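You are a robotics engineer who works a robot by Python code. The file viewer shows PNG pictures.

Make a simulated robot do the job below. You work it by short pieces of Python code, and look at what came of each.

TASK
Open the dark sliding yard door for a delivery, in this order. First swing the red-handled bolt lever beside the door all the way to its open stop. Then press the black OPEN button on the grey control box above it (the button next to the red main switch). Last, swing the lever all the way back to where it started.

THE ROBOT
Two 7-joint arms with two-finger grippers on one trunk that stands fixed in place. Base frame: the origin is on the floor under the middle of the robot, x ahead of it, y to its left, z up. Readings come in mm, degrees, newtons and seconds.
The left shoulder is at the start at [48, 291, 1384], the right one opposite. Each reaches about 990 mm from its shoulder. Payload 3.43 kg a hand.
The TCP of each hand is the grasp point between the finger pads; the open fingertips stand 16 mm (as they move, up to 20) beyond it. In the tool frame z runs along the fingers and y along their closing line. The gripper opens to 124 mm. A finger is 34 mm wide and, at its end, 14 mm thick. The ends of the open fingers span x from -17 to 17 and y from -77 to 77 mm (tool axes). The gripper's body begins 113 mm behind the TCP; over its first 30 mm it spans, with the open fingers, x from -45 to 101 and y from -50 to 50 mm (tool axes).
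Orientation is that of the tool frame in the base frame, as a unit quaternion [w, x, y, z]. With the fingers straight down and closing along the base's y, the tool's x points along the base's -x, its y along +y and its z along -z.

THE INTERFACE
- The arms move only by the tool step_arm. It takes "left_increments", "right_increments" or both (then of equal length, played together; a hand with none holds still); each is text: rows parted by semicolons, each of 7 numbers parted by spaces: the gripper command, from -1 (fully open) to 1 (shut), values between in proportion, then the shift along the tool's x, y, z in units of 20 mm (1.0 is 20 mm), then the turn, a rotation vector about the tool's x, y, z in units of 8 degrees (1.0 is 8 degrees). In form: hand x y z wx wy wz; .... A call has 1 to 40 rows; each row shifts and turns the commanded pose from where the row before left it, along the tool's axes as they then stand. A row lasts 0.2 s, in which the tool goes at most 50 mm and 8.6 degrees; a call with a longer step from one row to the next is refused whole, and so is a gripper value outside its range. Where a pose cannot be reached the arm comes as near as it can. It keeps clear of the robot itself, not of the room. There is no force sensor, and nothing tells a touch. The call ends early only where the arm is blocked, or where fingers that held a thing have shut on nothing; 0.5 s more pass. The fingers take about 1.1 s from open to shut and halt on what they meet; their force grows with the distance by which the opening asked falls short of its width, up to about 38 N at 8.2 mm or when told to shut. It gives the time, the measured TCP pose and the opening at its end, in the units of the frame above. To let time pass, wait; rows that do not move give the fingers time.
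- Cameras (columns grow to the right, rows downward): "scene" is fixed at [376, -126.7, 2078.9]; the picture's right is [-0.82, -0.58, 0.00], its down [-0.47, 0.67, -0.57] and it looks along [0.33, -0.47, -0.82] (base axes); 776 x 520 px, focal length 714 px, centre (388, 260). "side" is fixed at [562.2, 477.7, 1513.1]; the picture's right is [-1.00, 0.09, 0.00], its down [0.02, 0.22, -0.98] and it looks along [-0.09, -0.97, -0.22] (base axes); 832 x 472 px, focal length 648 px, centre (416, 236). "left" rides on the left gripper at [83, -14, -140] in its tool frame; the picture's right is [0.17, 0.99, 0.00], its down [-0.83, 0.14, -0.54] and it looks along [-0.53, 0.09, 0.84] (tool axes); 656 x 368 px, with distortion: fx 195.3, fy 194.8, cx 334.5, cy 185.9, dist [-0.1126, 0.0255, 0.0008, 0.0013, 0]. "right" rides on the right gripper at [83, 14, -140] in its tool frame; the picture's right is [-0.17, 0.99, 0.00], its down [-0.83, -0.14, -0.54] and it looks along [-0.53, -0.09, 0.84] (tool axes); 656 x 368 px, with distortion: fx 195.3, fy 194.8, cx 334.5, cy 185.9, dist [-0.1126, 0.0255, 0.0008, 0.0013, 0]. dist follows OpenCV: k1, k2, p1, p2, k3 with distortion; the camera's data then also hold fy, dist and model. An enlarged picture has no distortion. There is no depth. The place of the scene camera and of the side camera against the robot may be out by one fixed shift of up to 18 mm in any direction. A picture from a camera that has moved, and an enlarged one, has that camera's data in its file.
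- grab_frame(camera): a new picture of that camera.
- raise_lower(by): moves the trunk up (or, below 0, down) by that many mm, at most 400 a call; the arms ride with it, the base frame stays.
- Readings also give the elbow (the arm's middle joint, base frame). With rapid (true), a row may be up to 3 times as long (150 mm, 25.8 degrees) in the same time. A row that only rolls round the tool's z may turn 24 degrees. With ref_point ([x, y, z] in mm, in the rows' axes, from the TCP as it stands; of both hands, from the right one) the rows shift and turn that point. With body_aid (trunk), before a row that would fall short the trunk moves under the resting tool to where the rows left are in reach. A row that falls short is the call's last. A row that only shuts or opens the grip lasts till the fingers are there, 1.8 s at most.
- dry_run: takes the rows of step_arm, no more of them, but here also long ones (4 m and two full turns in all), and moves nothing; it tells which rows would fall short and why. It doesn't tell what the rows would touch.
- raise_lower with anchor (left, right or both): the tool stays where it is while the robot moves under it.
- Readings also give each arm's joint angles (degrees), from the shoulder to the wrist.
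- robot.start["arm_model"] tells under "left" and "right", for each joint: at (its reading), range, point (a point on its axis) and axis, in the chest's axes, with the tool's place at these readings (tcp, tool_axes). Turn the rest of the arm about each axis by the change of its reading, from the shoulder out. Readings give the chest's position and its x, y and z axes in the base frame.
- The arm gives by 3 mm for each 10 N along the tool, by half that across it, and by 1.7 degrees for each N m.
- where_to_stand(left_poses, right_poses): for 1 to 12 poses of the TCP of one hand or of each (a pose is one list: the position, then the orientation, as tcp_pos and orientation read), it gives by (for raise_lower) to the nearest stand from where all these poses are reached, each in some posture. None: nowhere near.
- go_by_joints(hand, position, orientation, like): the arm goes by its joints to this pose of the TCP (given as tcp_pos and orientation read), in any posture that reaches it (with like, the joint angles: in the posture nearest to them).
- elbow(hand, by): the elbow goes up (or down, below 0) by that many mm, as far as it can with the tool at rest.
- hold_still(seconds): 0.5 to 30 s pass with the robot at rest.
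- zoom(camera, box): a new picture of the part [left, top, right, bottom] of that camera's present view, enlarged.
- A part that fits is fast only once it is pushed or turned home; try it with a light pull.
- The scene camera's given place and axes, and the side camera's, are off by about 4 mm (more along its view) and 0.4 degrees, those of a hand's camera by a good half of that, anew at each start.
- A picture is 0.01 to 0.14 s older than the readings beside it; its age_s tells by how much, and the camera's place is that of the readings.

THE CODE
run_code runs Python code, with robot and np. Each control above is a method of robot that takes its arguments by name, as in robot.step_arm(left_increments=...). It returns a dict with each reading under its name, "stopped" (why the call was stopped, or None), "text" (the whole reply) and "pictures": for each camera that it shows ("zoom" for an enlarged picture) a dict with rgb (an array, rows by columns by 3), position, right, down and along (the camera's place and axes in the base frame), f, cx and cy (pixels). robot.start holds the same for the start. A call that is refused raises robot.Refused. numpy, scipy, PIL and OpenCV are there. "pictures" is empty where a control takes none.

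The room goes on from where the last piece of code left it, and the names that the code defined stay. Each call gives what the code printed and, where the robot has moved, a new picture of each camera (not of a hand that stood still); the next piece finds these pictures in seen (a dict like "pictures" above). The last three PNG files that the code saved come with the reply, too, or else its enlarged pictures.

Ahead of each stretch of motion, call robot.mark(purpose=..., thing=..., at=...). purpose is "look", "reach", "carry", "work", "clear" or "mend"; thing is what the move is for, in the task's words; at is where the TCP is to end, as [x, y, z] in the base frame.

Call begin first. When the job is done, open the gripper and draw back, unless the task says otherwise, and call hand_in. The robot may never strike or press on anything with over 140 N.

Request:
begin()

```text
The code runs in /workdir/runs/start0.
clock: 0.0
left_tcp_pos: [350.0, -59.4, 1424.8]
left_orientation: [0.0, -0.001, 1.0, -0.001]
left_width: 124.1
left_joint angles: [169.6, -5.2, -98.6, 88.3, -74.8, 61.1, -172.5]
left_elbow: [231.6, 227.1, 1716.1]
right_tcp_pos: [305.7, -411.7, 1395.8]
right_orientation: [-0.001, 0.0, 1.0, 0.0]
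right_width: 124.4
right_joint angles: [29.0, 142.0, 20.8, 125.9, -74.1, 58.7, 140.1]
right_elbow: [22.4, -516.4, 1693.2]
trunk travel left (down, up): [-531.0, 60.0]
chest position: [29.9, -1.2, 1390.5]
chest axes: [[0.9484, 0.0, -0.3172], [0.0, 1.0, 0.0], [0.3172, 0.0, 0.9484]]
at 0 s; pictures: scene, right, left, side
```

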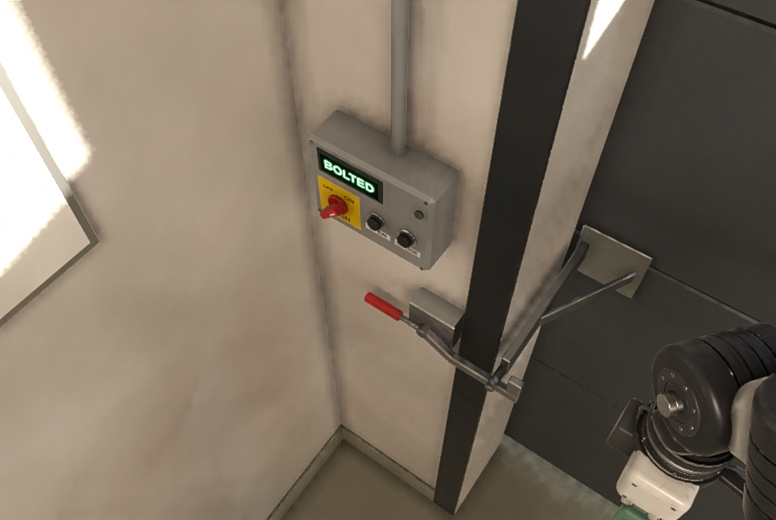

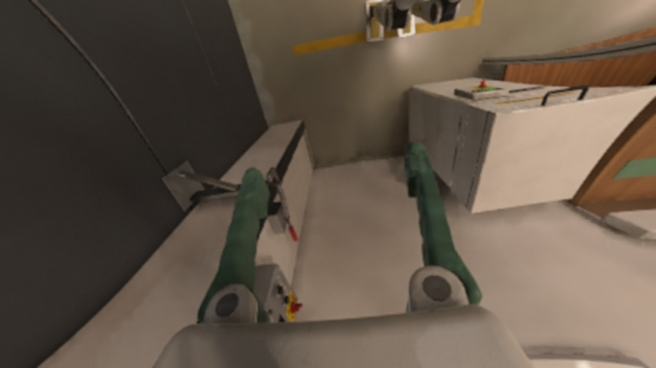

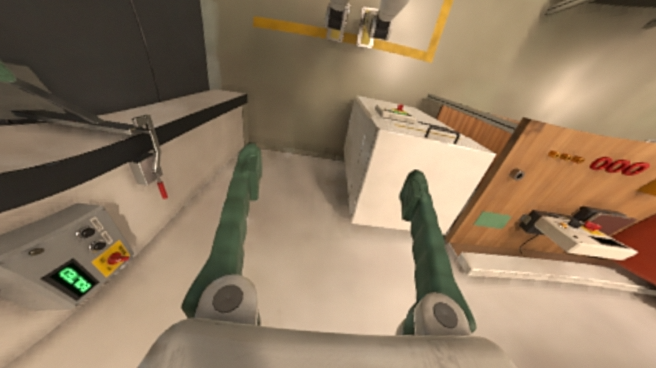

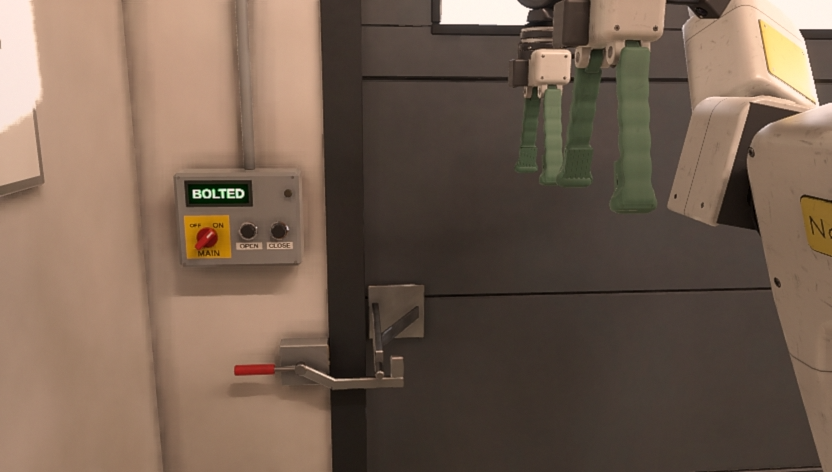

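```python
from PIL import Image
print(robot.start.keys())
print(robot.start["arm_model"])
Z={}
def zz(name,cam,box):
    r=robot.zoom(camera=cam,box=box)
    p=r["pictures"]["zoom"]; Z[name]=p
    Image.fromarray(p["rgb"]).save(name+".png")
    print(name,p["rgb"].shape,{k:v for k,v in p.items() if k!="rgb"})
    return p
zz("s1","side",[220,270,440,410])
zz("c1","scene",[350,260,550,420])
zz("s2","side",[165,160,315,275])
```

```text
dict_keys(['stopped', 'text', 'clock', 'left_tcp_pos', 'left_orientation', 'left_width', 'left_joint angles', 'left_elbow', 'right_tcp_pos', 'right_orientation', 'right_width', 'right_joint angles', 'right_elbow', 'trunk travel left (down, up)', 'chest position', 'chest axes', 'pictures', 'arm_model'])
{'left': {'at': [169.6, -5.19, -98.57, 88.28, -74.85, 61.12, -172.46], 'range': [[-66.0, 170.0], [-23.0, 147.0], [-147.0, 147.0], [2.0, 144.0], [-84.0, 84.0], [-115.0, 115.0], [-172.0, 172.0]], 'point': [[20.0, 216.0, 0.0], [20.0, 291.0, 0.0], [40.8, 280.5, 113.1], [93.4, 224.6, 373.2], [136.4, -48.8, 381.3], [214.8, -58.0, 366.7], [232.2, -58.1, 314.6]], 'axis': [[0.0, -1.0, 0.0], [-0.9836, 0.0, 0.1806], [-0.1798, 0.0904, -0.9795], [0.975, 0.1484, -0.1653], [-0.1758, 0.0607, -0.9825], [0.1238, 0.9915, 0.0391], [-0.3177, 0.0023, 0.9482]], 'slides': [False, False, False, False, False, False, False], 'tcp': [292.6, -58.5, 134.4], 'tool_axes': [[-0.9482, -0.0014, -0.3177], [-0.0006, 1.0, -0.0026], [0.3177, -0.0023, -0.9482]]}, 'right': {'at': [29.03, 142.03, 20.84, 125.93, -74.12, 58.66, 140.1], 'range': [[-66.0, 170.0], [-23.0, 147.0], [-147.0, 147.0], [2.0, 144.0], [-84.0, 84.0], [-115.0, 115.0], [-172.0, 172.0]], 'point': [[20.0, -216.1, 0.0], [20.0, -291.0, 0.0], [-24.2, -362.0, 79.6], [-104.4, -518.7, 286.0], [119.1, -367.7, 348.4], [182.2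, -411.7, 325.5], [199.7, -411.7, 273.3]], 'axis': [[0.0, -1.0, 0.0], [-0.8744, 0.0, -0.4852], [-0.3825, -0.6153, 0.6893], [-0.5901, 0.7368, 0.3302], [0.1074, -0.3337, 0.9366], [0.6082, 0.7672, 0.2036], [0.3172, 0.0001, -0.9483]], 'slides': [False, False, False, False, False, False, False], 'tcp': [259.9, -411.7, 93.1], 'tool_axes': [[-0.9483, 0.0, -0.3172], [0.0, 1.0, 0.0001], [0.3172, 0.0001, -0.9483]]}}
s1 (472, 832, 3) {'position': array([ 562.2,  477.7, 1513.1]), 'right': array([-0.9962,  0.0874,  0.    ]), 'down': array([ 0.0191,  0.2181, -0.9757]), 'along': array([-0.0852, -0.972 , -0.2189]), 'f': 2186.1, 'cx': 705.9, 'cy': -114.6, 'age_s': 0.044}
c1 (520, 776, 3) {'position': array([ 376. , -126.7, 2078.9]), 'right': array([-0.8157, -0.5784,  0.    ]), 'down': array([-0.4744,  0.6691, -0.5721]), 'along': array([ 0.3309, -0.4666, -0.8202]), 'f': 2321.6, 'cx': 186.5, 'cy': 0.0, 'age_s': 0.028}
s2 (472, 832, 3) {'position': array([ 562.2,  477.7, 1513.1]), 'right': array([-0.9962,  0.0874,  0.    ]), 'down': array([ 0.0191,  0.2181, -0.9757]), 'along': array([-0.0852, -0.972 , -0.2189]), 'f': 2661.3, 'cx': 1138.4, 'cy': 311.9, 'age_s': 0.044}
at 0 s; pictures: s1.png, c1.png, s2.png
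```

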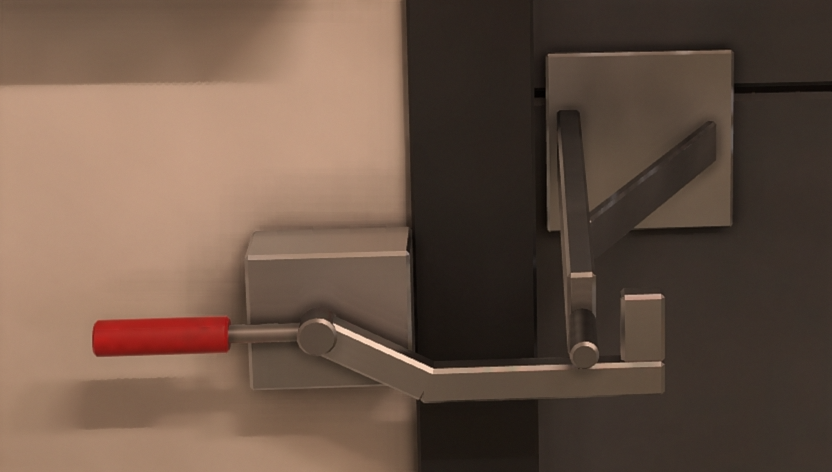

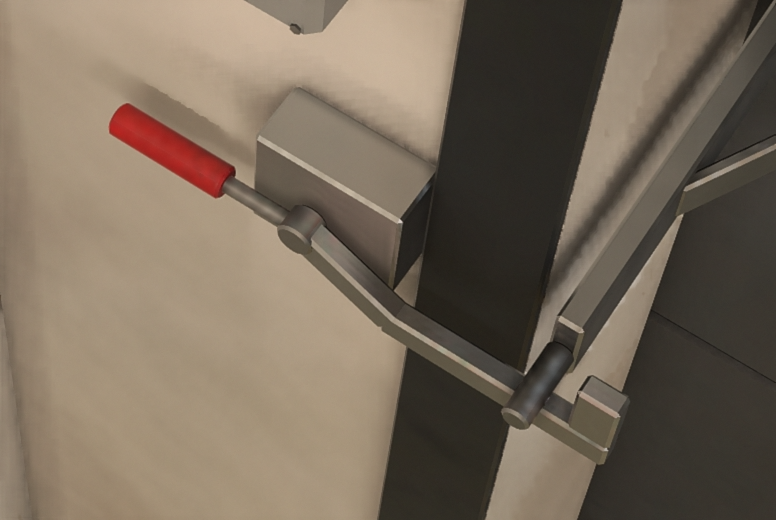

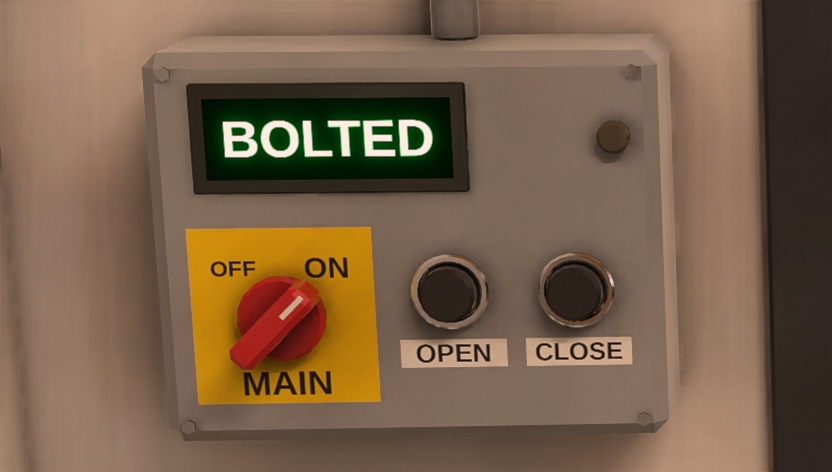

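```python
zz("c2","scene",[295,130,475,280])
def ray(p,u,v):
    d=np.array(p["along"])+(u-p["cx"])/p["f"]*np.array(p["right"])+(v-p["cy"])/p["f"]*np.array(p["down"])
    return np.array(p["position"],float),d/np.linalg.norm(d)
def tri(*obs):
    A=np.zeros((3,3));b=np.zeros(3);rs=[]
    for p,u,v in obs:
        o,d=ray(p,u,v);M=np.eye(3)-np.outer(d,d);A+=M;b+=M@o;rs.append((o,d))
    x=np.linalg.solve(A,b)
    return x.round(1),[round(float(np.linalg.norm(np.cross(x-o,d))),1) for o,d in rs]
def proj(p,x):
    d=np.array(x,float)-np.array(p["position"])
    z=d@np.array(p["along"])
    return (round(p["cx"]+p["f"]*(d@np.array(p["right"]))/z,1),round(p["cy"]+p["f"]*(d@np.array(p["down"]))/z,1))
s1,c1=Z["s1"],Z["c1"]
for n,a,b in [("pivot face",(317,337),(294,237)),("red end",(95,339),(118,119)),("red start",(229,335),(226,181)),("pin",(585,354),(516,417)),
  ("block TL front",(248,256),(259,137)),("block TR front",(409,253),(401,222)),("block TR back",(408,227),(435,165)),("block TL back",(256,231),(300,87)),("hook end bottom",(664,392),(602,465))]:
    print(n,tri((s1,*a),(c1,*b)))
```

```text
c2 (520, 776, 3) {'position': array([ 376. , -126.7, 2078.9]), 'right': array([-0.8157, -0.5784,  0.    ]), 'down': array([-0.4744,  0.6691, -0.5721]), 'along': array([ 0.3309, -0.4666, -0.8202]), 'f': 2476.4, 'cx': 398.4, 'cy': 450.7, 'age_s': 0.028}
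pivot face (array([ 674.7, -642.8, 1012.7]), [1.7, 1.7])
red end (array([ 793.1, -647.6, 1013.8]), [2.4, 2.4])
red start (array([ 722.9, -650.1, 1012.6]), [1.5, 1.5])
pin (array([ 529.3, -625.8, 1004.7]), [2.1, 2.1])
block TL front (array([ 711.6, -661.8, 1053.1]), [2.2, 2.2])
block TR front (array([ 624.6, -662.5, 1051.6]), [1.8, 1.8])
block TR back (array([ 627.5, -700.6, 1052.1]), [1.1, 1.1])
block TL back (array([ 711.5, -700. , 1052.5]), [2.2, 2.2])
hook end bottom (array([ 484.9, -643.6,  972. ]), [2.4, 2.4])
at 0 s; pictures: c2.png
```

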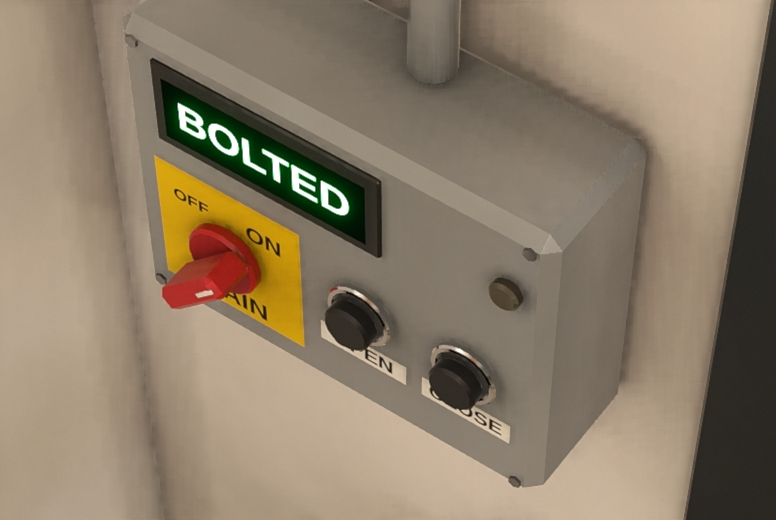

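```python
s2,c2=Z["s2"],Z["c2"]
for n,a,b in [("open",(447,292),(347,328)),("close",(573,291),(452,387)),("lamp",(613,138),(504,295)),("screwTL",(161,74),(131,40)),("screwTR",(631,72),(529,254)),("screwBR",(645,418),(514,481)),("screwBL",(188,427),(160,278)),("switch mark",(291,307),(205,294)),
 ("yellow TR",(371,227),(300,234)),("yellow BR",(381,402),(305,348)),("yellow TL",(186,229),(155,155))]:
    print(n,tri((s2,*a),(c2,*b)))
zz("l1","left",[110,100,200,210])
zz("l2","left",[20,195,150,315])
zz("r1","right",[240,160,330,330])
```

```text
open (array([ 752.1, -619.1, 1279.7]), [1.2, 1.2])
close (array([ 700.6, -619.8, 1279. ]), [1.3, 1.3])
lamp (array([ 683. , -628. , 1341.9]), [0.7, 0.7])
screwTL (array([ 863.3, -630.2, 1370.2]), [0.9, 0.9])
screwTR (array([ 674.9, -631.1, 1368.9]), [0.6, 0.6])
screwBR (array([ 674.7, -630.2, 1221.2]), [1.0, 1.0])
screwBL (array([ 863.5, -629.5, 1221.7]), [1.2, 1.2])
switch mark (array([ 811. , -600.3, 1278.6]), [1.3, 1.3])
yellow TR (array([ 783.7, -631.3, 1305.3]), [1.0, 1.0])
yellow BR (array([ 783.7, -630.2, 1230.5]), [1.4, 1.4])
yellow TL (array([ 858.1, -630.3, 1305.9]), [1.1, 1.1])
l1 (373, 656, 3) {'position': array([ 267. ,  -71.8, 1565. ]), 'right': array([-0.1669,  0.9859, -0.0024]), 'down': array([0.8305, 0.1419, 0.5386]), 'along': array([ 0.5314,  0.0879, -0.8426]), 'f': 577.4, 'cx': 919.9, 'cy': 292.7, 'age_s': 0.049}
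l2 (373, 656, 3) {'position': array([ 267. ,  -71.8, 1565. ]), 'right': array([-0.1669,  0.9859, -0.0024]), 'down': array([0.8305, 0.1419, 0.5386]), 'along': array([ 0.5314,  0.0879, -0.8426]), 'f': 531.1, 'cx': 1083.0, 'cy': -26.4, 'age_s': 0.049}
r1 (373, 656, 3) {'position': array([ 222.7, -398.1, 1534.1]), 'right': array([ 1.650e-01,  9.863e-01, -3.000e-04]), 'down': array([ 0.8309, -0.1389,  0.5388]), 'along': array([ 0.5313, -0.0892, -0.8424]), 'f': 395.7, 'cx': 437.0, 'cy': 54.2, 'age_s': 0.05}
at 0 s; pictures: l1.png, l2.png, r1.png
```

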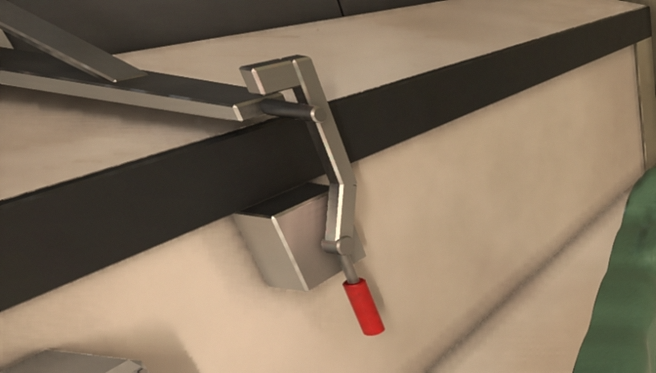

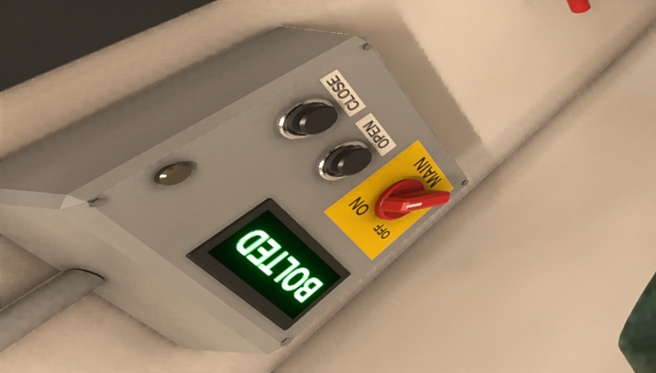

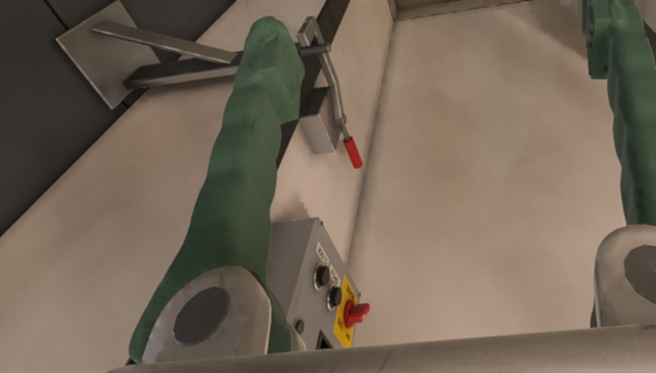

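```python
l1,l2,r1=Z["l1"],Z["l2"],Z["r1"]
P={"pivot":[674.7,-642.8,1012.7],"redend":[793.1,-649,1013.3],"redstart":[722.9,-650,1012.6],"pin":[529.3,-625.8,1004.7],"open":[752.1,-619.1,1279.7],"close":[700.6,-619.8,1279],"lamp":[683,-628,1341.9],"sBR":[674.7,-630.2,1221.2],"sBL":[863.5,-629.5,1221.7],"sTR":[674.9,-631.1,1368.9],"sTL":[863.3,-630.2,1370.2],"mark":[811,-600.3,1278.6]}
for k,v in P.items(): print(k,proj(l1,v),proj(l2,v),proj(r1,v))
zz("r2","right",[255,255,315,325])
zz("r3","right",[260,165,310,250])
```

```text
pivot (np.float64(344.5), np.float64(256.2)) (np.float64(553.7), np.float64(-59.9)) (np.float64(343.0), np.float64(126.8))
redend (np.float64(374.3), np.float64(340.9)) (np.float64(581.1), np.float64(17.9)) (np.float64(357.7), np.float64(172.4))
redstart (np.float64(353.1), np.float64(291.9)) (np.float64(561.7), np.float64(-27.2)) (np.float64(346.8), np.float64(146.5))
pin (np.float64(316.0), np.float64(125.9)) (np.float64(527.5), np.float64(-179.8)) (np.float64(327.7), np.float64(54.9))
open (np.float64(124.7), np.float64(512.8)) (np.float64(351.5), np.float64(176.0)) (np.float64(336.8), np.float64(310.3))
close (np.float64(85.0), np.float64(467.7)) (np.float64(315.1), np.float64(134.6)) (np.float64(323.8), np.float64(289.4))
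lamp (np.float64(-69.7), np.float64(527.4)) (np.float64(172.8), np.float64(189.5)) (np.float64(297.3), np.float64(342.3))
sBR (np.float64(139.8), np.float64(386.4)) (np.float64(365.5), np.float64(59.8)) (np.float64(320.6), np.float64(234.7))
sBL (np.float64(247.8), np.float64(532.4)) (np.float64(464.8), np.float64(194.1)) (np.float64(359.4), np.float64(305.4))
sTR (np.float64(-154.0), np.float64(559.5)) (np.float64(95.2), np.float64(219.0)) (np.float64(283.6), np.float64(369.7))
sTL (np.float64(51.5), np.float64(708.5)) (np.float64(284.3), np.float64(356.1)) (np.float64(339.4), np.float64(431.7))
mark (np.float64(190.7), np.float64(558.2)) (np.float64(412.3), np.float64(217.8)) (np.float64(362.8), np.float64(329.1))
r2 (373, 656, 3) {'position': array([ 222.7, -398.1, 1534.1]), 'right': array([ 1.650e-01,  9.863e-01, -3.000e-04]), 'down': array([ 0.8309, -0.1389,  0.5388]), 'along': array([ 0.5313, -0.0892, -0.8424]), 'f': 911.7, 'cx': 574.6, 'cy': -328.0, 'age_s': 0.05}
r3 (373, 656, 3) {'position': array([ 222.7, -398.1, 1534.1]), 'right': array([ 1.650e-01,  9.863e-01, -3.000e-04]), 'down': array([ 0.8309, -0.1389,  0.5388]), 'along': array([ 0.5313, -0.0892, -0.8424]), 'f': 833.6, 'cx': 544.2, 'cy': 90.8, 'age_s': 0.05}
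at 0 s; pictures: r2.png, r3.png
```

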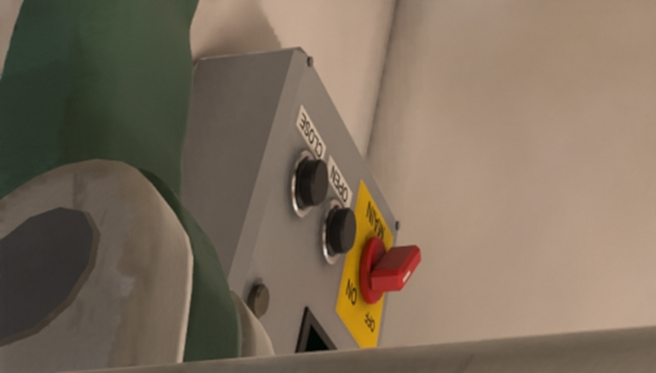

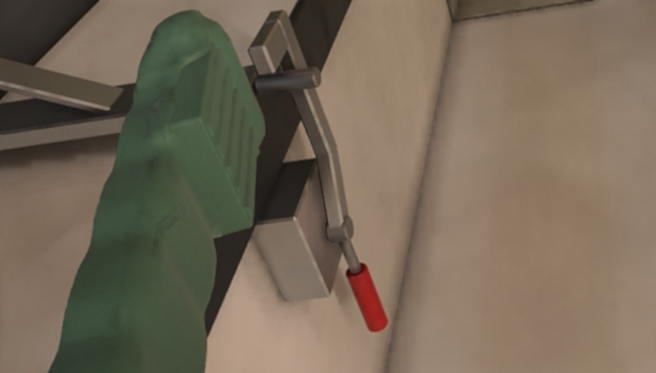

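```python
from scipy.optimize import least_squares
from scipy.spatial.transform import Rotation as Rot
r2,r3=Z["r2"],Z["r3"]
OBS=[("side",s1,{"pivot":(317,337),"redend":(95,339),"redstart":(229,335),"pin":(585,354),"bTL":(248,256),"bTR":(409,253)}),
("scene",c1,{"pivot":(294,237),"redend":(118,119),"redstart":(226,181),"pin":(516,417),"bTL":(259,137),"bTR":(401,222)}),
("side",s2,{"open":(447,292),"close":(573,291),"lamp":(613,138),"sTL":(161,74),"sTR":(631,72),"sBR":(645,418),"sBL":(188,427),"mark":(291,307)}),
("scene",c2,{"open":(347,328),"close":(452,387),"lamp":(504,295),"sTL":(131,40),"sTR":(529,254),"sBR":(514,481),"sBL":(160,278),"mark":(205,294)}),
("left",l1,{"pivot":(349,245),"pin":(318,114),"redend":(373,331),"redstart":(355,282)}),
("left",l2,{"open":(355,160),"close":(319,119),"lamp":(175,174),"sBR":(366,46),"sBL":(464,183),"sTR":(97,202),"sTL":(285,341),"mark":(415,204)}),
("right",r2,{"open":(348,230),"close":(319,182),"lamp":(262,300),"sBR":(310,61),"sBL":(397,225),"mark":(406,275)}),
("right",r3,{"pivot":(348,228),"pin":(316,77),"redend":(378,326),"redstart":(357,269)})]
P["bTL"]=[711.6,-661.8,1053.1];P["bTR"]=[624.6,-662.5,1051.6]
def bundle(OBS,P):
    names=list(P); cams=["side","scene","left","right"]
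    def unpack(x):
        return {n:x[3*i:3*i+3] for i,n in enumerate(names)}, x[3*len(names):3*len(names)+3], {c:x[3*len(names)+3+6*i:3*len(names)+9+6*i] for i,c in enumerate(cams)}
    def res(x):
        pts,sh,cc=unpack(x);r=[]
        for c,p,ob in OBS:
            Rm=np.array([p["right"],p["down"],p["along"]],float)
            pos=np.array(p["position"],float)+Rm.T@cc[c][:3]+(sh if c in("side","scene") else 0)
            Rm=Rot.from_rotvec(np.radians(cc[c][3:])).as_matrix()@Rm
            for n,(u,v) in ob.items():
                d=Rm@(pts[n]-pos)
                r+=[(p["cx"]+p["f"]*d[0]/d[2]-u)/1.5,(p["cy"]+p["f"]*d[1]/d[2]-v)/1.5]
        r+=list(sh/10)
        for c in cams:
            k=1 if c in("side","scene") else .55
            r+=list(cc[c][:3]/(np.array([2.5,2.5,4])*k))+list(cc[c][3:]/(.25*k))
        return np.array(r)
    x0=np.concatenate([np.array(P[n],float) for n in names]+[np.zeros(3+24)])
    s=least_squares(res,x0)
    pts,sh,cc=unpack(s.x)
    sd=np.sqrt(np.diag(np.linalg.inv(s.jac.T@s.jac)))
    for i,n in enumerate(names): print(n,pts[n].round(1),sd[3*i:3*i+3].round(1))
    print("shift",sh.round(1),{c:v.round(2) for c,v in cc.items()},"cost",s.cost)
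    return pts
PT=bundle(OBS,P)
```

```text
pivot [ 668.  -642.  1001.6] [3.2 3.2 4.1]
redend [ 787.  -648.7 1002.5] [3.9 3.4 4.2]
redstart [ 716.3 -649.4 1001.7] [3.5 3.3 4.1]
pin [ 522.2 -624.8  994.4] [2.5 3.1 4.1]
open [ 745.6 -618.7 1268.6] [3.4 2.7 2.5]
close [ 694.  -619.  1268.2] [3.2 2.7 2.5]
lamp [ 676.2 -626.3 1332.3] [3.1 2.7 2.2]
sBR [ 667.8 -629.7 1210.8] [3.1 2.8 2.8]
sBL [ 857.5 -630.2 1210.6] [4.1 3.  2.8]
sTR [ 668.1 -629.8 1359.3] [3.  2.8 2.2]
sTL [ 857.3 -630.4 1359.5] [4.  2.9 2.3]
mark [ 804.8 -600.2 1267.5] [3.7 2.7 2.5]
bTL [ 704.9 -661.6 1042.1] [3.4 3.5 4. ]
bTR [ 617.7 -661.7 1041.1] [3.  3.4 3.9]
shift [ -7.    3.3 -10.2] {'side': array([-0.01,  0.1 , -0.46, -0.05, -0.05,  0.17]), 'scene': array([ 0.37,  0.56,  0.8 , -0.17,  0.01, -0.15]), 'left': array([ 0.04,  0.04,  3.21, -0.04, -0.12,  0.07]), 'right': array([-0.31,  0.23, -3.36,  0.04, -0.02, -0.08])} cost 16.506539680709018
at 0 s; pictures: none, as the robot has not moved
```

```python
def quat(R):
    q=Rot.from_matrix(R).as_quat(); return [float(q[3]),float(q[0]),float(q[1]),float(q[2])]
def mat(q): return Rot.from_quat([q[1],q[2],q[3],q[0]]).as_matrix()
def Rv(ax,deg): return Rot.from_rotvec(np.radians(deg)*np.array(ax,float)/np.linalg.norm(ax)).as_matrix()
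PIV=np.array([668,-649,1002.])
RA=np.array([[1,0,0],[0,0,1],[0,-1,0]],float).T
RB=np.array([[-1,0,0],[0,0,-1],[0,-1,0]],float).T
def lever_pose(R0,a,r=92):
    Q=Rv([0,-1,0],a); return PIV+Q@np.array([r,0,0]),Q@R0
for nm,R0 in(("A",RA),("B",RB)):
  for yaw in (0,15,30):
    R1=Rv([0,0,1],yaw)@R0
    for angs in ((0,),(0,30,60),(0,30,60,90),(0,45,90,120)):
        ps=[list(map(float,lever_pose(R1,a)[0]))+quat(lever_pose(R1,a)[1]) for a in angs]
        r=robot.where_to_stand(right_poses=ps)
        print(nm,yaw,angs,r["text"])
S=robot.start["pictures"]
print("corner",tri((S["side"],145,250),(S["scene"],312,200)))
o,d=ray(S["side"],145,250);print(o+d*(-700-o[1])/d[1])
o,d=ray(S["scene"],341,426);print(o+d*(-700-o[1])/d[1])
```

```text
A 0 (0,) by: -500.0
A 0 (0, 30, 60) by: -500.0
A 0 (0, 30, 60, 90) by: -500.0
A 0 (0, 45, 90, 120) by: -500.0
A 15 (0,) by: -300.0
A 15 (0, 30, 60) by: -300.0
A 15 (0, 30, 60, 90) by: -300.0
A 15 (0, 45, 90, 120) by: -300.0
A 30 (0,) by: -200.0
A 30 (0, 30, 60) by: -300.0
A 30 (0, 30, 60, 90) by: -300.0
A 30 (0, 45, 90, 120) by: -300.0
B 0 (0,) by: -500.0
B 0 (0, 30, 60) by: -500.0
B 0 (0, 30, 60, 90) by: -500.0
B 0 (0, 45, 90, 120) by: -500.0
B 15 (0,) by: -300.0
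B 15 (0, 30, 60) by: -300.0
B 15 (0, 30, 60, 90) by: -300.0
B 15 (0, 45, 90, 120) by: -300.0
B 30 (0,) by: -200.0
B 30 (0, 30, 60) by: -300.0
B 30 (0, 30, 60, 90) by: -300.0
B 30 (0, 45, 90, 120) by: -300.0
corner (array([ 903.2, -629.8, 1238.9]), [26.0, 26.0])
[ 951.21116092 -700.         1231.56636213]
[ 951.981918   -700.           77.61739289]
at 0 s; pictures: scene, side
```

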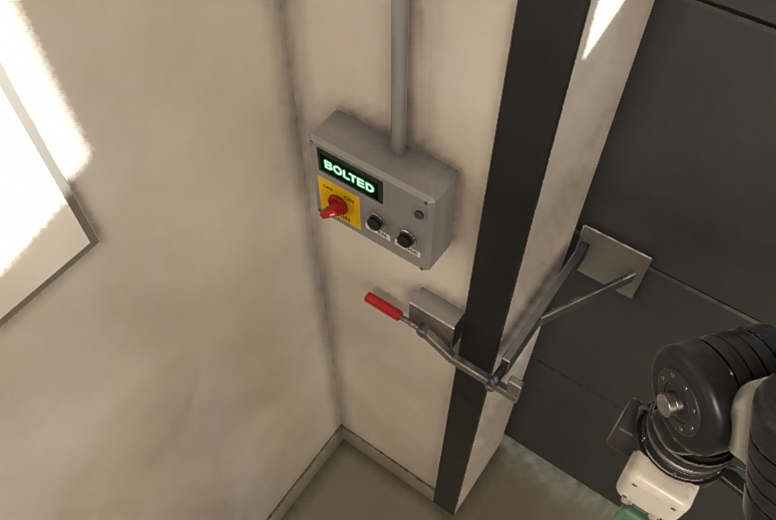

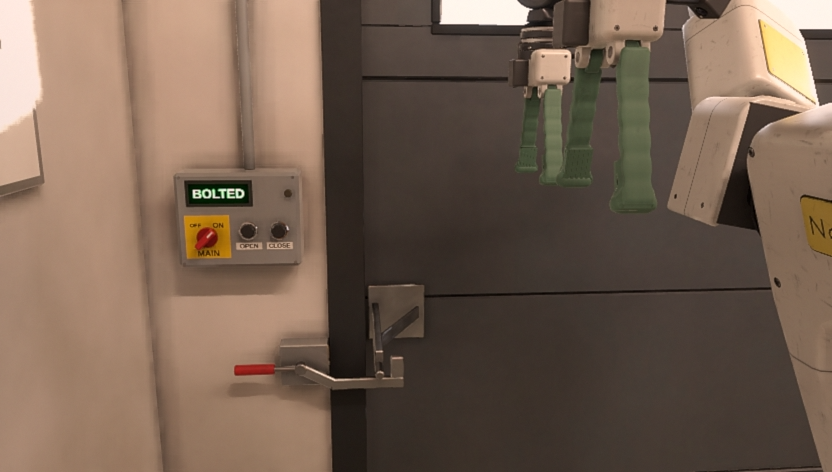

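```python
AM=robot.start["arm_model"]["right"]
AT=np.array(AM["at"]);RNG=np.array(AM["range"]);PP=np.array(AM["point"]);AX=np.array(AM["axis"]);AX/=np.linalg.norm(AX,axis=1)[:,None]
def fk(q,cp,cR):
    R=np.eye(3);t=np.zeros(3);pts=[]
    for i in range(7):
        pts.append(cp+cR@(R@PP[i]+t))
        Q=Rot.from_rotvec(AX[i]*np.radians(q[i]-AT[i])).as_matrix()
        t=t+R@(PP[i]-Q@PP[i]);R=R@Q
    return cp+cR@(R@np.array(AM["tcp"])+t),cR@R@np.array(AM["tool_axes"]).T,np.array(pts)
CP0=np.array(robot.start["chest position"]);CR0=np.array(robot.start["chest axes"]).T
print(fk(AT,CP0,CR0))
def ik(p,R,q0,cp,cR,w=0.02):
    def res(q):
        a,b,_=fk(q,cp,cR)
        return np.concatenate([a-p,3*np.degrees(Rot.from_matrix(b@R.T).as_rotvec()),w*(q-q0)])
    s=least_squares(res,np.clip(q0,RNG[:,0]+.01,RNG[:,1]-.01),bounds=(RNG[:,0],RNG[:,1]))
    return s.x,np.linalg.norm(s.fun[:6])
BTN=np.array([745.6,-618.7,1268.6])
for yaw in (0,5,10,15,20,25):
    R1=Rv([0,0,1],yaw)@RB
    pb=list(map(float,BTN-R1[:,2]*10))+quat(R1)
    ps=[list(map(float,lever_pose(R1,a)[0]))+quat(lever_pose(R1,a)[1]) for a in (0,30,60,90)]
    print(yaw,"btn",robot.where_to_stand(right_poses=[pb])["text"],"lever",robot.where_to_stand(right_poses=ps)["text"],"both",robot.where_to_stand(right_poses=ps+[pb])["text"])
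zz("f1","side",[500,120,670,225])
zz("p1","side",[265,330,345,400])
```

```text
(array([ 305.92048, -412.9    , 1396.35576]), array([[-9.9998356e-01,  3.1720000e-05,  3.1720000e-05],
       [ 0.0000000e+00,  1.0000000e+00,  1.0000000e-04],
       [-3.1720000e-05,  9.4840000e-05, -9.9998356e-01]]), array([[  48.868  , -217.3    , 1384.156  ],
       [  48.868  , -292.2    , 1384.156  ],
       [  32.19784, -363.2    , 1473.66888],
       [  21.60624, -519.9    , 1694.85808],
       [ 253.36692, -368.9    , 1683.14404],
       [ 305.94708, -412.9    , 1641.41036],
       [ 305.98624, -412.9    , 1586.35288]]))
0 btn by: -200.0 lever by: -500.0 both by: -400.0
5 btn by: -200.0 lever by: -400.0 both by: -400.0
10 btn by: -200.0 lever by: -400.0 both by: -400.0
15 btn by: -200.0 lever by: -300.0 both by: -300.0
20 btn by: -100.0 lever by: -300.0 both by: -300.0
25 btn by: -100.0 lever by: -300.0 both by: -300.0
f1 (472, 832, 3) {'position': array([ 562.2,  477.7, 1513.1]), 'right': array([-0.9962,  0.0874,  0.    ]), 'down': array([ 0.0191,  0.2181, -0.9757]), 'along': array([-0.0852, -0.972 , -0.2189]), 'f': 2914.7, 'cx': -343.7, 'cy': 521.4, 'age_s': 0.044}
p1 (472, 832, 3) {'position': array([ 562.2,  477.7, 1513.1]), 'right': array([-0.9962,  0.0874,  0.    ]), 'down': array([ 0.0191,  0.2181, -0.9757]), 'along': array([-0.0852, -0.972 , -0.2189]), 'f': 4372.1, 'cx': 1164.5, 'cy': -633.8, 'age_s': 0.044}
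at 0 s; pictures: scene, side, f1.png, p1.png
```

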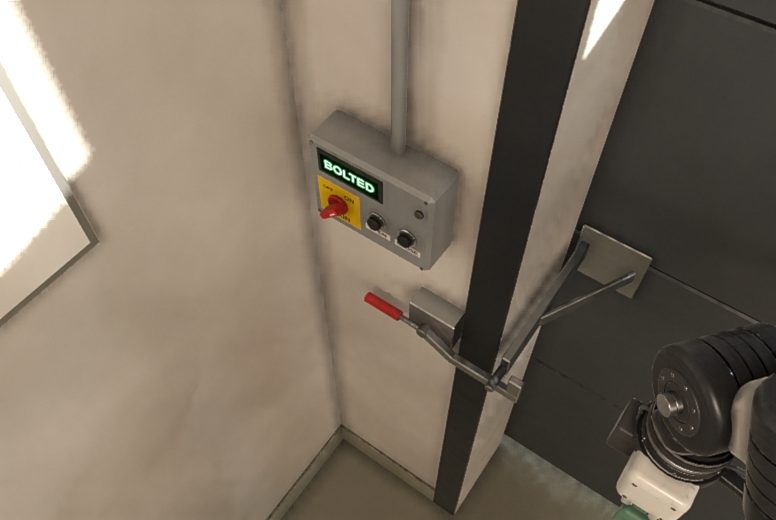

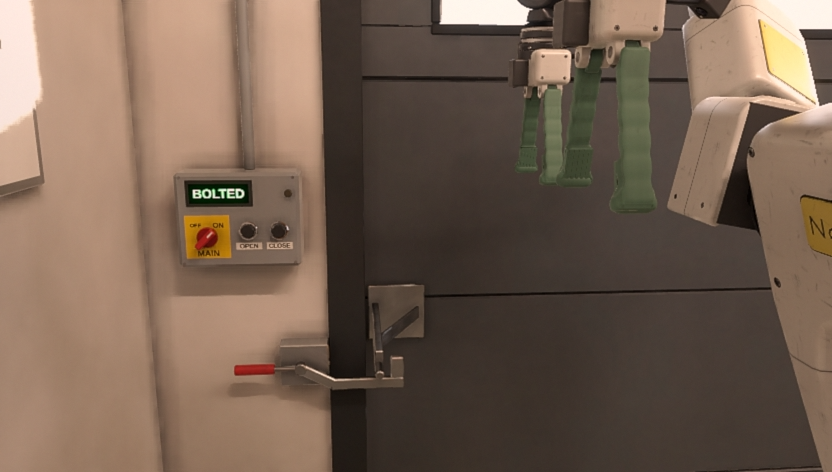

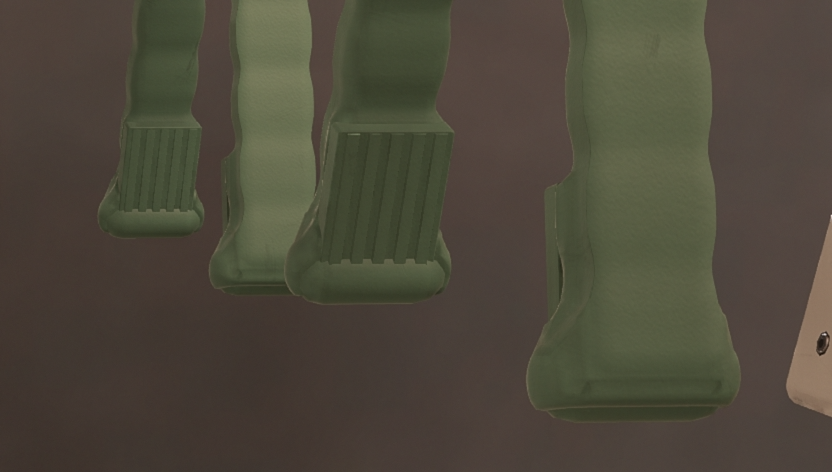

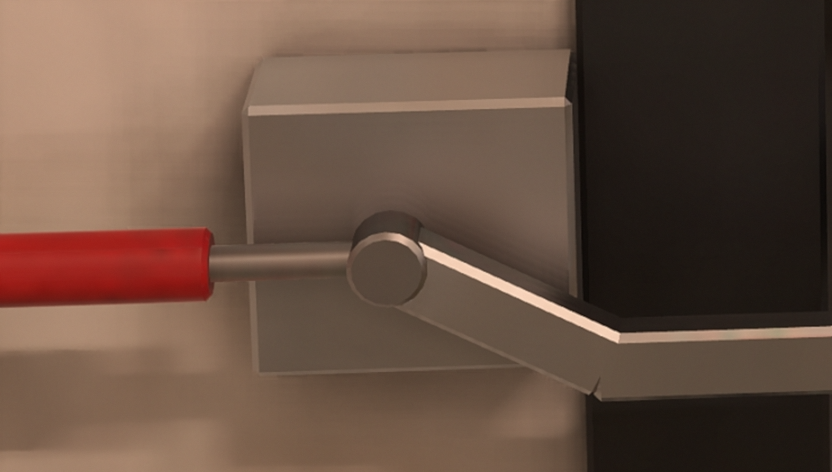

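```python
import cv2
def und(p,u,v):
    K=np.array([[195.3,0,334.5],[0,194.8,185.9],[0,0,1]]);D=np.array([-0.1126,0.0255,0.0008,0.0013,0])
    x=cv2.undistortPointsIter(np.array([[[u,v]]],float),K,D,None,None,(3,100,1e-9))[0,0]
    q=dict(p);q["f"]=1;q["cx"]=0;q["cy"]=0
    return (q,x[0],x[1])
for n,a,b in [("cab top near",(378,129),(496,113)),("cab top far",(352,224),(472,212)),("cab floor near",(357,96),(411,86)),("cab top left",(496,153),(655,86))]:
    print(n,tri(und(S["left"],*a),und(S["right"],*b)))
cp=CP0+[0,0,-400]
for nm,R0 in(("A",RA),("B",RB)):
  for yaw in (0,10):
    R1=Rv([0,0,1],yaw)@R0
    rng=np.random.default_rng(0)
    for k in range(6):
        q0=AT if k==0 else rng.uniform(RNG[:,0],RNG[:,1])
        q,e=ik(*lever_pose(R1,0),q0,cp,CR0)
        if e<3: print(nm,yaw,q.round(0),round(e,1),fk(q,cp,CR0)[2][3].round(0))
```

```text
cab top near (array([424.8, 103.3, 912.1]), [3.2, 3.2])
cab top far (array([853.8, 107.4, 917.5]), [7.6, 7.6])
cab floor near (array([428.7, 120.3,  27.3]), [3.7, 3.7])
cab top left (array([438.6, 638.2, 853.3]), [2.3, 2.3])
A 0 [ 113.   23.  -85.   29.  -35.  -97. -151.] 0.1 [ 415. -412. 1013.]
A 0 [109.  -2. 108.  22. -43.  64. -40.] 0.1 [ 435. -309.  976.]
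A 0 [111.  -8. 101.  35. -23.  61. -21.] 0.0 [ 434. -271.  992.]
A 10 [ 110.   37.  -92.   58.    8. -100.  172.] 0.1 [ 374. -501.  991.]
A 10 [ 111.   33.  -80.   49.  -49.  -99. -141.] 0.1 [ 389. -473. 1007.]
A 10 [123.  -6. 147.  42. -61.  22. -55.] 0.0 [ 429. -272. 1051.]
A 10 [113. -18. 100.  58. -12.  40. -11.] 0.0 [ 425. -206. 1010.]
B 0 [ 109.   -9.   85.   38.   11.   61. -172.] 0.0 [ 434. -263.  994.]
B 0 [ 109.   -9.   85.   38.   11.   61. -172.] 0.0 [ 434. -263.  994.]
B 0 [ 112.    1.   74.   16.   46.   67. -140.] 0.0 [ 432. -328. 1019.]
B 10 [ 121.    9. -147.   20.  -80.  -34.   89.] 0.1 [ 429. -335. 1040.]
B 10 [ 107.  -18.   80.   57.   12.   40. -172.] 0.0 [ 425. -207.  979.]
B 10 [ 107.  -18.   80.   57.   12.   40. -172.] 0.0 [ 425. -207.  979.]
B 10 [  98.   -6.   33.   42.   62.   22. -128.] 0.0 [ 432. -272.  938.]
at 0 s; pictures: none, as the robot has not moved
```

```python
zz("g1","left",[280,0,480,150])
zz("g2","right",[340,0,600,130])
for n,a,b in [("estop",(400,107),(483,84)),("handle",(428,133),(546,100))]:
    print(n,tri(und(S["left"],*a),und(S["right"],*b)))
```

```text
g1 (373, 656, 3) {'position': array([ 267. ,  -71.8, 1565. ]), 'right': array([-0.1669,  0.9859, -0.0024]), 'down': array([0.8305, 0.1419, 0.5386]), 'along': array([ 0.5314,  0.0879, -0.8426]), 'f': 413.6, 'cx': 217.9, 'cy': 449.8, 'age_s': 0.049}
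g2 (373, 656, 3) {'position': array([ 222.7, -398.1, 1534.1]), 'right': array([ 1.650e-01,  9.863e-01, -3.000e-04]), 'down': array([ 0.8309, -0.1389,  0.5388]), 'along': array([ 0.5313, -0.0892, -0.8424]), 'f': 434.0, 'cx': -12.3, 'cy': 484.8, 'age_s': 0.05}
estop (array([380.7, 264.5, 592.4]), [1.4, 1.4])
handle (array([411. , 294.4, 885. ]), [3.2, 3.2])
at 0 s; pictures: g1.png, g2.png
```

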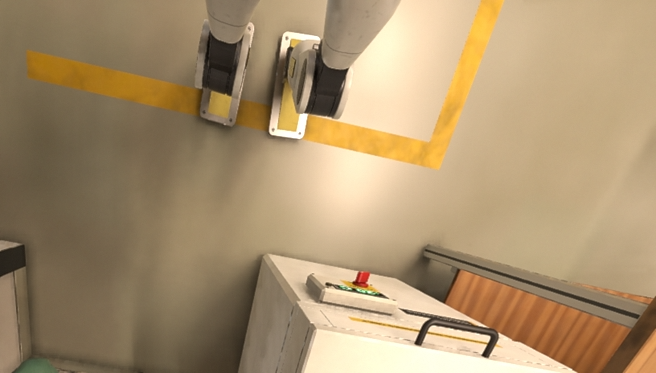

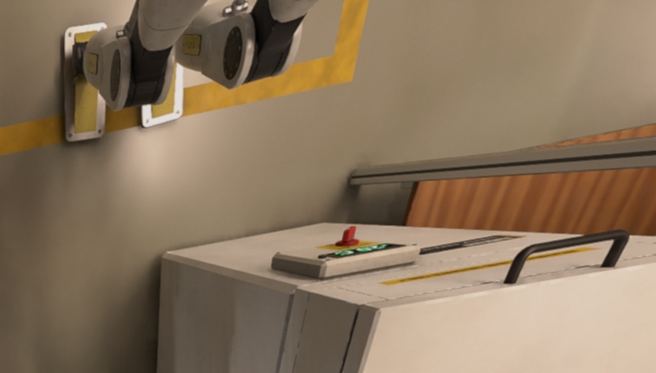

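```python
g1,g2=Z["g1"],Z["g2"]
for n,a,b in [("L knee front",(322,116),(268,76)),("L knee disc",(302,78),(235,55)),("R knee front",(218,93),(146,104)),("L toe",(286,138),(161,123)),("R toe",(217,124),(85,140)),("L heel",(298,33),(160,20)),("R heel",(235,22),(82,23)),("panel",(308,278),(273,260)),("panel2",(322,291),(321,268)),("switch",(363,272),(352,228))]:
    print(n,tri((g1,*a),(g2,*b)))
```

```text
L knee front (array([117.1, 108.9, 524.5]), [2.6, 2.6])
L knee disc (array([ 73. ,  55. , 514.1]), [3.2, 3.2])
R knee front (array([119.1, -98.8, 530.2]), [1.4, 1.4])
L toe (array([108.8, 111.7, -33.1]), [1.9, 1.9])
R toe (array([ 113. , -103.9,   -9.8]), [1.9, 1.9])
L heel (array([-92.2,  74.7,  53.4]), [9.2, 9.2])
R heel (array([-126.8,  -92.3,  -55.9]), [6.3, 6.3])
panel (array([410.4, 163.5, 535.8]), [1.4, 1.4])
panel2 (array([408.6, 163.6, 687.4]), [0.9, 0.9])
switch (array([368.9, 264.2, 596.7]), [2.4, 2.4])
at 0 s; pictures: none, as the robot has not moved
```

```python
robot.mark(purpose="reach",thing="red-handled bolt lever",at=[760,-649,1002])
r=robot.raise_lower(by=-400)
print(r["text"])
```

```text
clock: 5.3
left_tcp_pos: [434.2, -58.3, 888.3]
left_orientation: [-0.206, -0.003, 0.978, -0.002]
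left_width: 124.1
left_joint angles: [169.8, -4.7, -95.6, 88.7, -77.9, 59.4, -172.5]
left_elbow: [461.1, 229.0, 1189.5]
right_tcp_pos: [305.7, -411.0, 997.2]
right_orientation: [-0.002, 0.0, 1.0, 0.001]
right_width: 124.4
right_joint angles: [72.0, 140.3, 20.2, 135.5, -83.7, 68.5, 135.8]
right_elbow: [33.6, -527.4, 1254.0]
trunk travel left (down, up): [-131.0, 460.0]
chest position: [133.7, -0.5, 984.4]
chest axes: [[0.7182, 0.0, -0.6958], [0.0, 1.0, 0.0001], [0.6958, -0.0001, 0.7182]]
the left hand was carried 85.0 mm aside
at 5 s; pictures: scene, right, left, side
```

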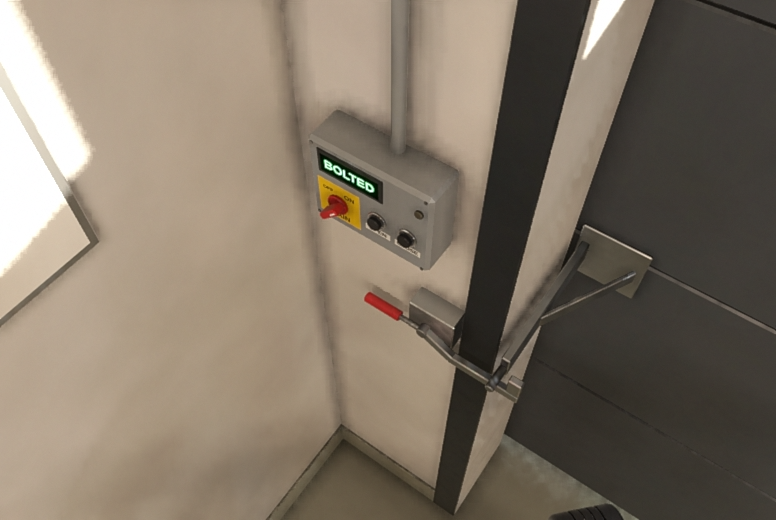

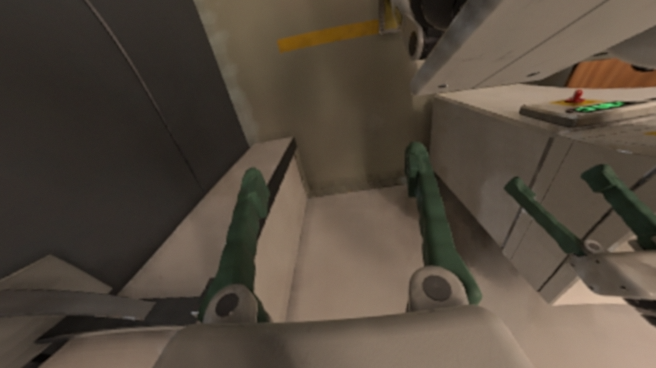

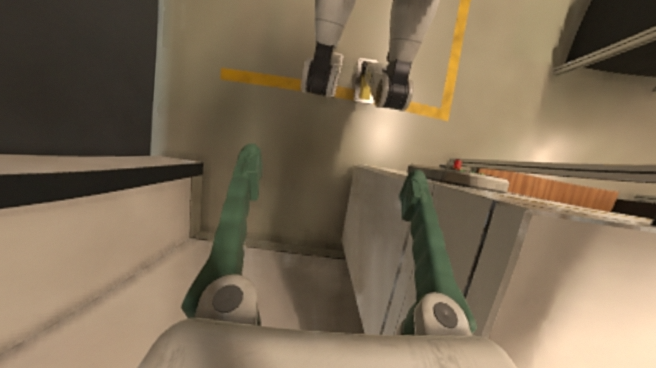

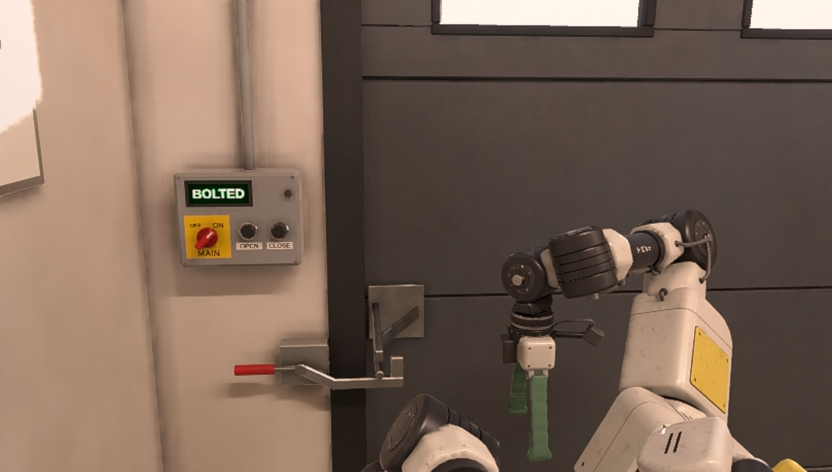

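```python
def upd(r):
    global CP,CR,Q,TP,TR,W
    CP=np.array(r["chest position"]);CR=np.array(r["chest axes"]).T;Q=np.array(r["right_joint angles"]);TP=np.array(r["right_tcp_pos"]);TR=mat(r["right_orientation"]);W=r["right_width"]
upd(r)
print(fk(Q,CP,CR)[0])
rng=np.random.default_rng(1)
for nm,R0 in(("A",RA),("B",RB)):
    sols=[]
    for k in range(40):
        q0=Q if k==0 else rng.uniform(RNG[:,0],RNG[:,1])
        q,e=ik(*lever_pose(R0,0),q0,CP,CR)
        if e<2: sols.append(q)
    sols.sort(key=lambda q:q[2])
    for q in sols: print(nm,q.round(0),fk(q,CP,CR)[2][3].round(0),round(np.min(np.minimum(q-RNG[:,0],RNG[:,1]-q))))
```

```text
[ 304.57948246 -411.81196077  996.38758243]
A [114.  -1.  10.  59.  82.   6.  51.] [ 520. -290.  866.] 2
A [114.  -6.  20.  62.  75.  14.  46.] [ 520. -264.  870.] 9
A [115.  -7.  23.  63.  72.  17.  45.] [ 520. -256.  872.] 12
A [126. -23.  65.  74.  29.  37.  16.] [ 512. -168.  934.] 0
A [126. -23.  65.  74.  29.  37.  16.] [ 512. -168.  934.] 0
A [126. -23.  65.  74.  29.  37.  16.] [ 512. -168.  934.] 0
A [158. -12. 147.  66. -64.  23. -45.] [ 508. -231. 1098.] 0
B [ 114.    0.    7.   58.   84.    3. -128.] [ 520. -297.  866.] 0
B [ 114.    0.    7.   58.   84.    3. -128.] [ 520. -297.  866.] 0
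B [ 114.    0.    7.   58.   84.    3. -128.] [ 520. -297.  866.] 0
B [ 114.    0.    7.   58.   84.    3. -128.] [ 520. -297.  866.] 0
B [ 114.   -3.   15.   60.   79.   10. -131.] [ 520. -278.  867.] 5
B [ 114.   -5.   19.   62.   75.   14. -133.] [ 520. -266.  869.] 9
B [ 114.   -6.   20.   62.   75.   14. -133.] [ 520. -265.  870.] 9
B [ 116.  -10.   29.   65.   67.   21. -139.] [ 519. -240.  877.] 13
B [ 126.  -23.   65.   74.   29.   37. -164.] [ 512. -168.  934.] 0
B [ 126.  -23.   65.   74.   29.   37. -164.] [ 512. -168.  934.] 0
B [148. -23. 115.  74. -29.  37. 158.] [ 507. -168. 1044.] 0
B [158. -12. 147.  66. -64.  24. 135.] [ 508. -231. 1098.] 0
at 5 s; pictures: none, as the robot has not moved
```

```python
print("door plate",tri((S["side"],424,285),(S["scene"],652,259)))
def rows_from(poses,p0=None,R0=None):
    p=TP.copy() if p0 is None else np.array(p0,float);R=TR.copy() if R0 is None else R0
    out=[]
    for g,pp,RR in poses:
        d=R.T@(np.array(pp)-p)/20;w=np.degrees(Rot.from_matrix(R.T@RR).as_rotvec())/8
        out.append(" ".join("%.4f"%v for v in [g,*d,*w]));p=np.array(pp,float);R=RR
    return "; ".join(out)
def slerp(Ra,Rb,s): return Ra@Rot.from_rotvec(s*Rot.from_matrix(Ra.T@Rb).as_rotvec()).as_matrix()
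def gcmd(w): return 1-2*w/124.
PRE=np.array([758,-585,1002.])
qg,e=ik(PRE,RA,np.array([114,-6,20,62,75,14,46.]),CP,CR);print(qg.round(1),e)
for s in np.linspace(0,1,11):
    q=Q+(qg-Q)*s;a,b,pts=fk(q,CP,CR)
    print(round(s,1),"tcp",a.round(0),"z",b[:,2].round(2),"x",b[:,0].round(2),"elb",pts[3].round(0),"w",pts[4].round(0))
N=24
print(np.degrees(np.linalg.norm(Rot.from_matrix(TR.T@RA).as_rotvec())))
poses=[(-1,*fk(Q+(qg-Q)*s,CP,CR)[:2]) for s in np.linspace(0,1,31)[1:]]
print(robot.dry_run(right_increments=rows_from(poses))["text"])
poses=[(-1,TP+(PRE-TP)*s,slerp(TR,RB,s)) for s in np.linspace(0,1,N+1)[1:]]
print(robot.dry_run(right_increments=rows_from(poses))["text"])
```

```text
door plate (array([ 415. , -966.1, 1070. ]), [2.0, 2.0])
[113.6 -11.4  17.3  64.3  79.3  17.7  46.3] 0.0006120371361589598
0.0 tcp [ 305. -412.  996.] z [-0.  0. -1.] x [-1. -0.  0.] elb [  33. -529. 1252.] w [ 252. -361. 1271.]
0.1 tcp [ 386. -368. 1037.] z [ 0.26  0.35 -0.9 ] x [-0.83 -0.38 -0.4 ] elb [  51. -600. 1182.] w [ 249. -435. 1284.]
0.2 tcp [ 437. -333. 1126.] z [ 0.41  0.7  -0.59] x [-0.39 -0.45 -0.8 ] elb [  89. -650. 1102.] w [ 256. -512. 1275.]
0.3 tcp [ 452. -337. 1241.] z [ 0.41  0.91 -0.13] x [ 0.15 -0.2  -0.97] elb [ 143. -674. 1023.] w [ 281. -584. 1245.]
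0.4 tcp [ 440. -397. 1346.] z [0.25 0.9  0.37] x [ 0.59  0.16 -0.79] elb [ 211. -672.  950.] w [ 327. -639. 1199.]
0.5 tcp [ 426. -506. 1405.] z [0.01 0.65 0.76] x [ 0.83  0.42 -0.37] elb [ 286. -643.  890.] w [ 393. -667. 1144.]
0.6 tcp [ 438. -631. 1398.] z [-0.21  0.22  0.95] x [0.89 0.44 0.09] elb [ 360. -590.  848.] w [ 476. -661. 1089.]
0.7 tcp [ 491. -731. 1328.] z [-0.32 -0.26  0.91] x [0.88 0.27 0.38] elb [ 427. -516.  826.] w [ 565. -615. 1044.]
0.8 tcp [ 581. -766. 1219.] z [-0.29 -0.67  0.68] x [0.9  0.04 0.43] elb [ 479. -426.  823.] w [ 648. -530. 1016.]
0.9 tcp [ 682. -715. 1101.] z [-0.16 -0.92  0.35] x [ 0.96 -0.07  0.27] elb [ 509. -326.  838.] w [ 711. -410. 1008.]
1.0 tcp [ 758. -585. 1002.] z [ 0. -1. -0.] x [ 1. -0. -0.] elb [ 514. -225.  866.] w [ 741. -264. 1020.]
179.83794341421395
every row is in reach
right hand would fall short: row 4, 5, 6, 7, 8, 9, 10, 11, 12, 13, 14, 15, 16, 17, 18, 19, 20, 21, 22, 23, 24 (row 4: joint 2, 5 at its end (1 is at the shoulder); short by 6.0 mm and 1.0 degrees; another posture of the arm reaches the last pose; with body_aid the robot looks for a place from which the rows are in reach)
at 5 s; pictures: scene, side
```

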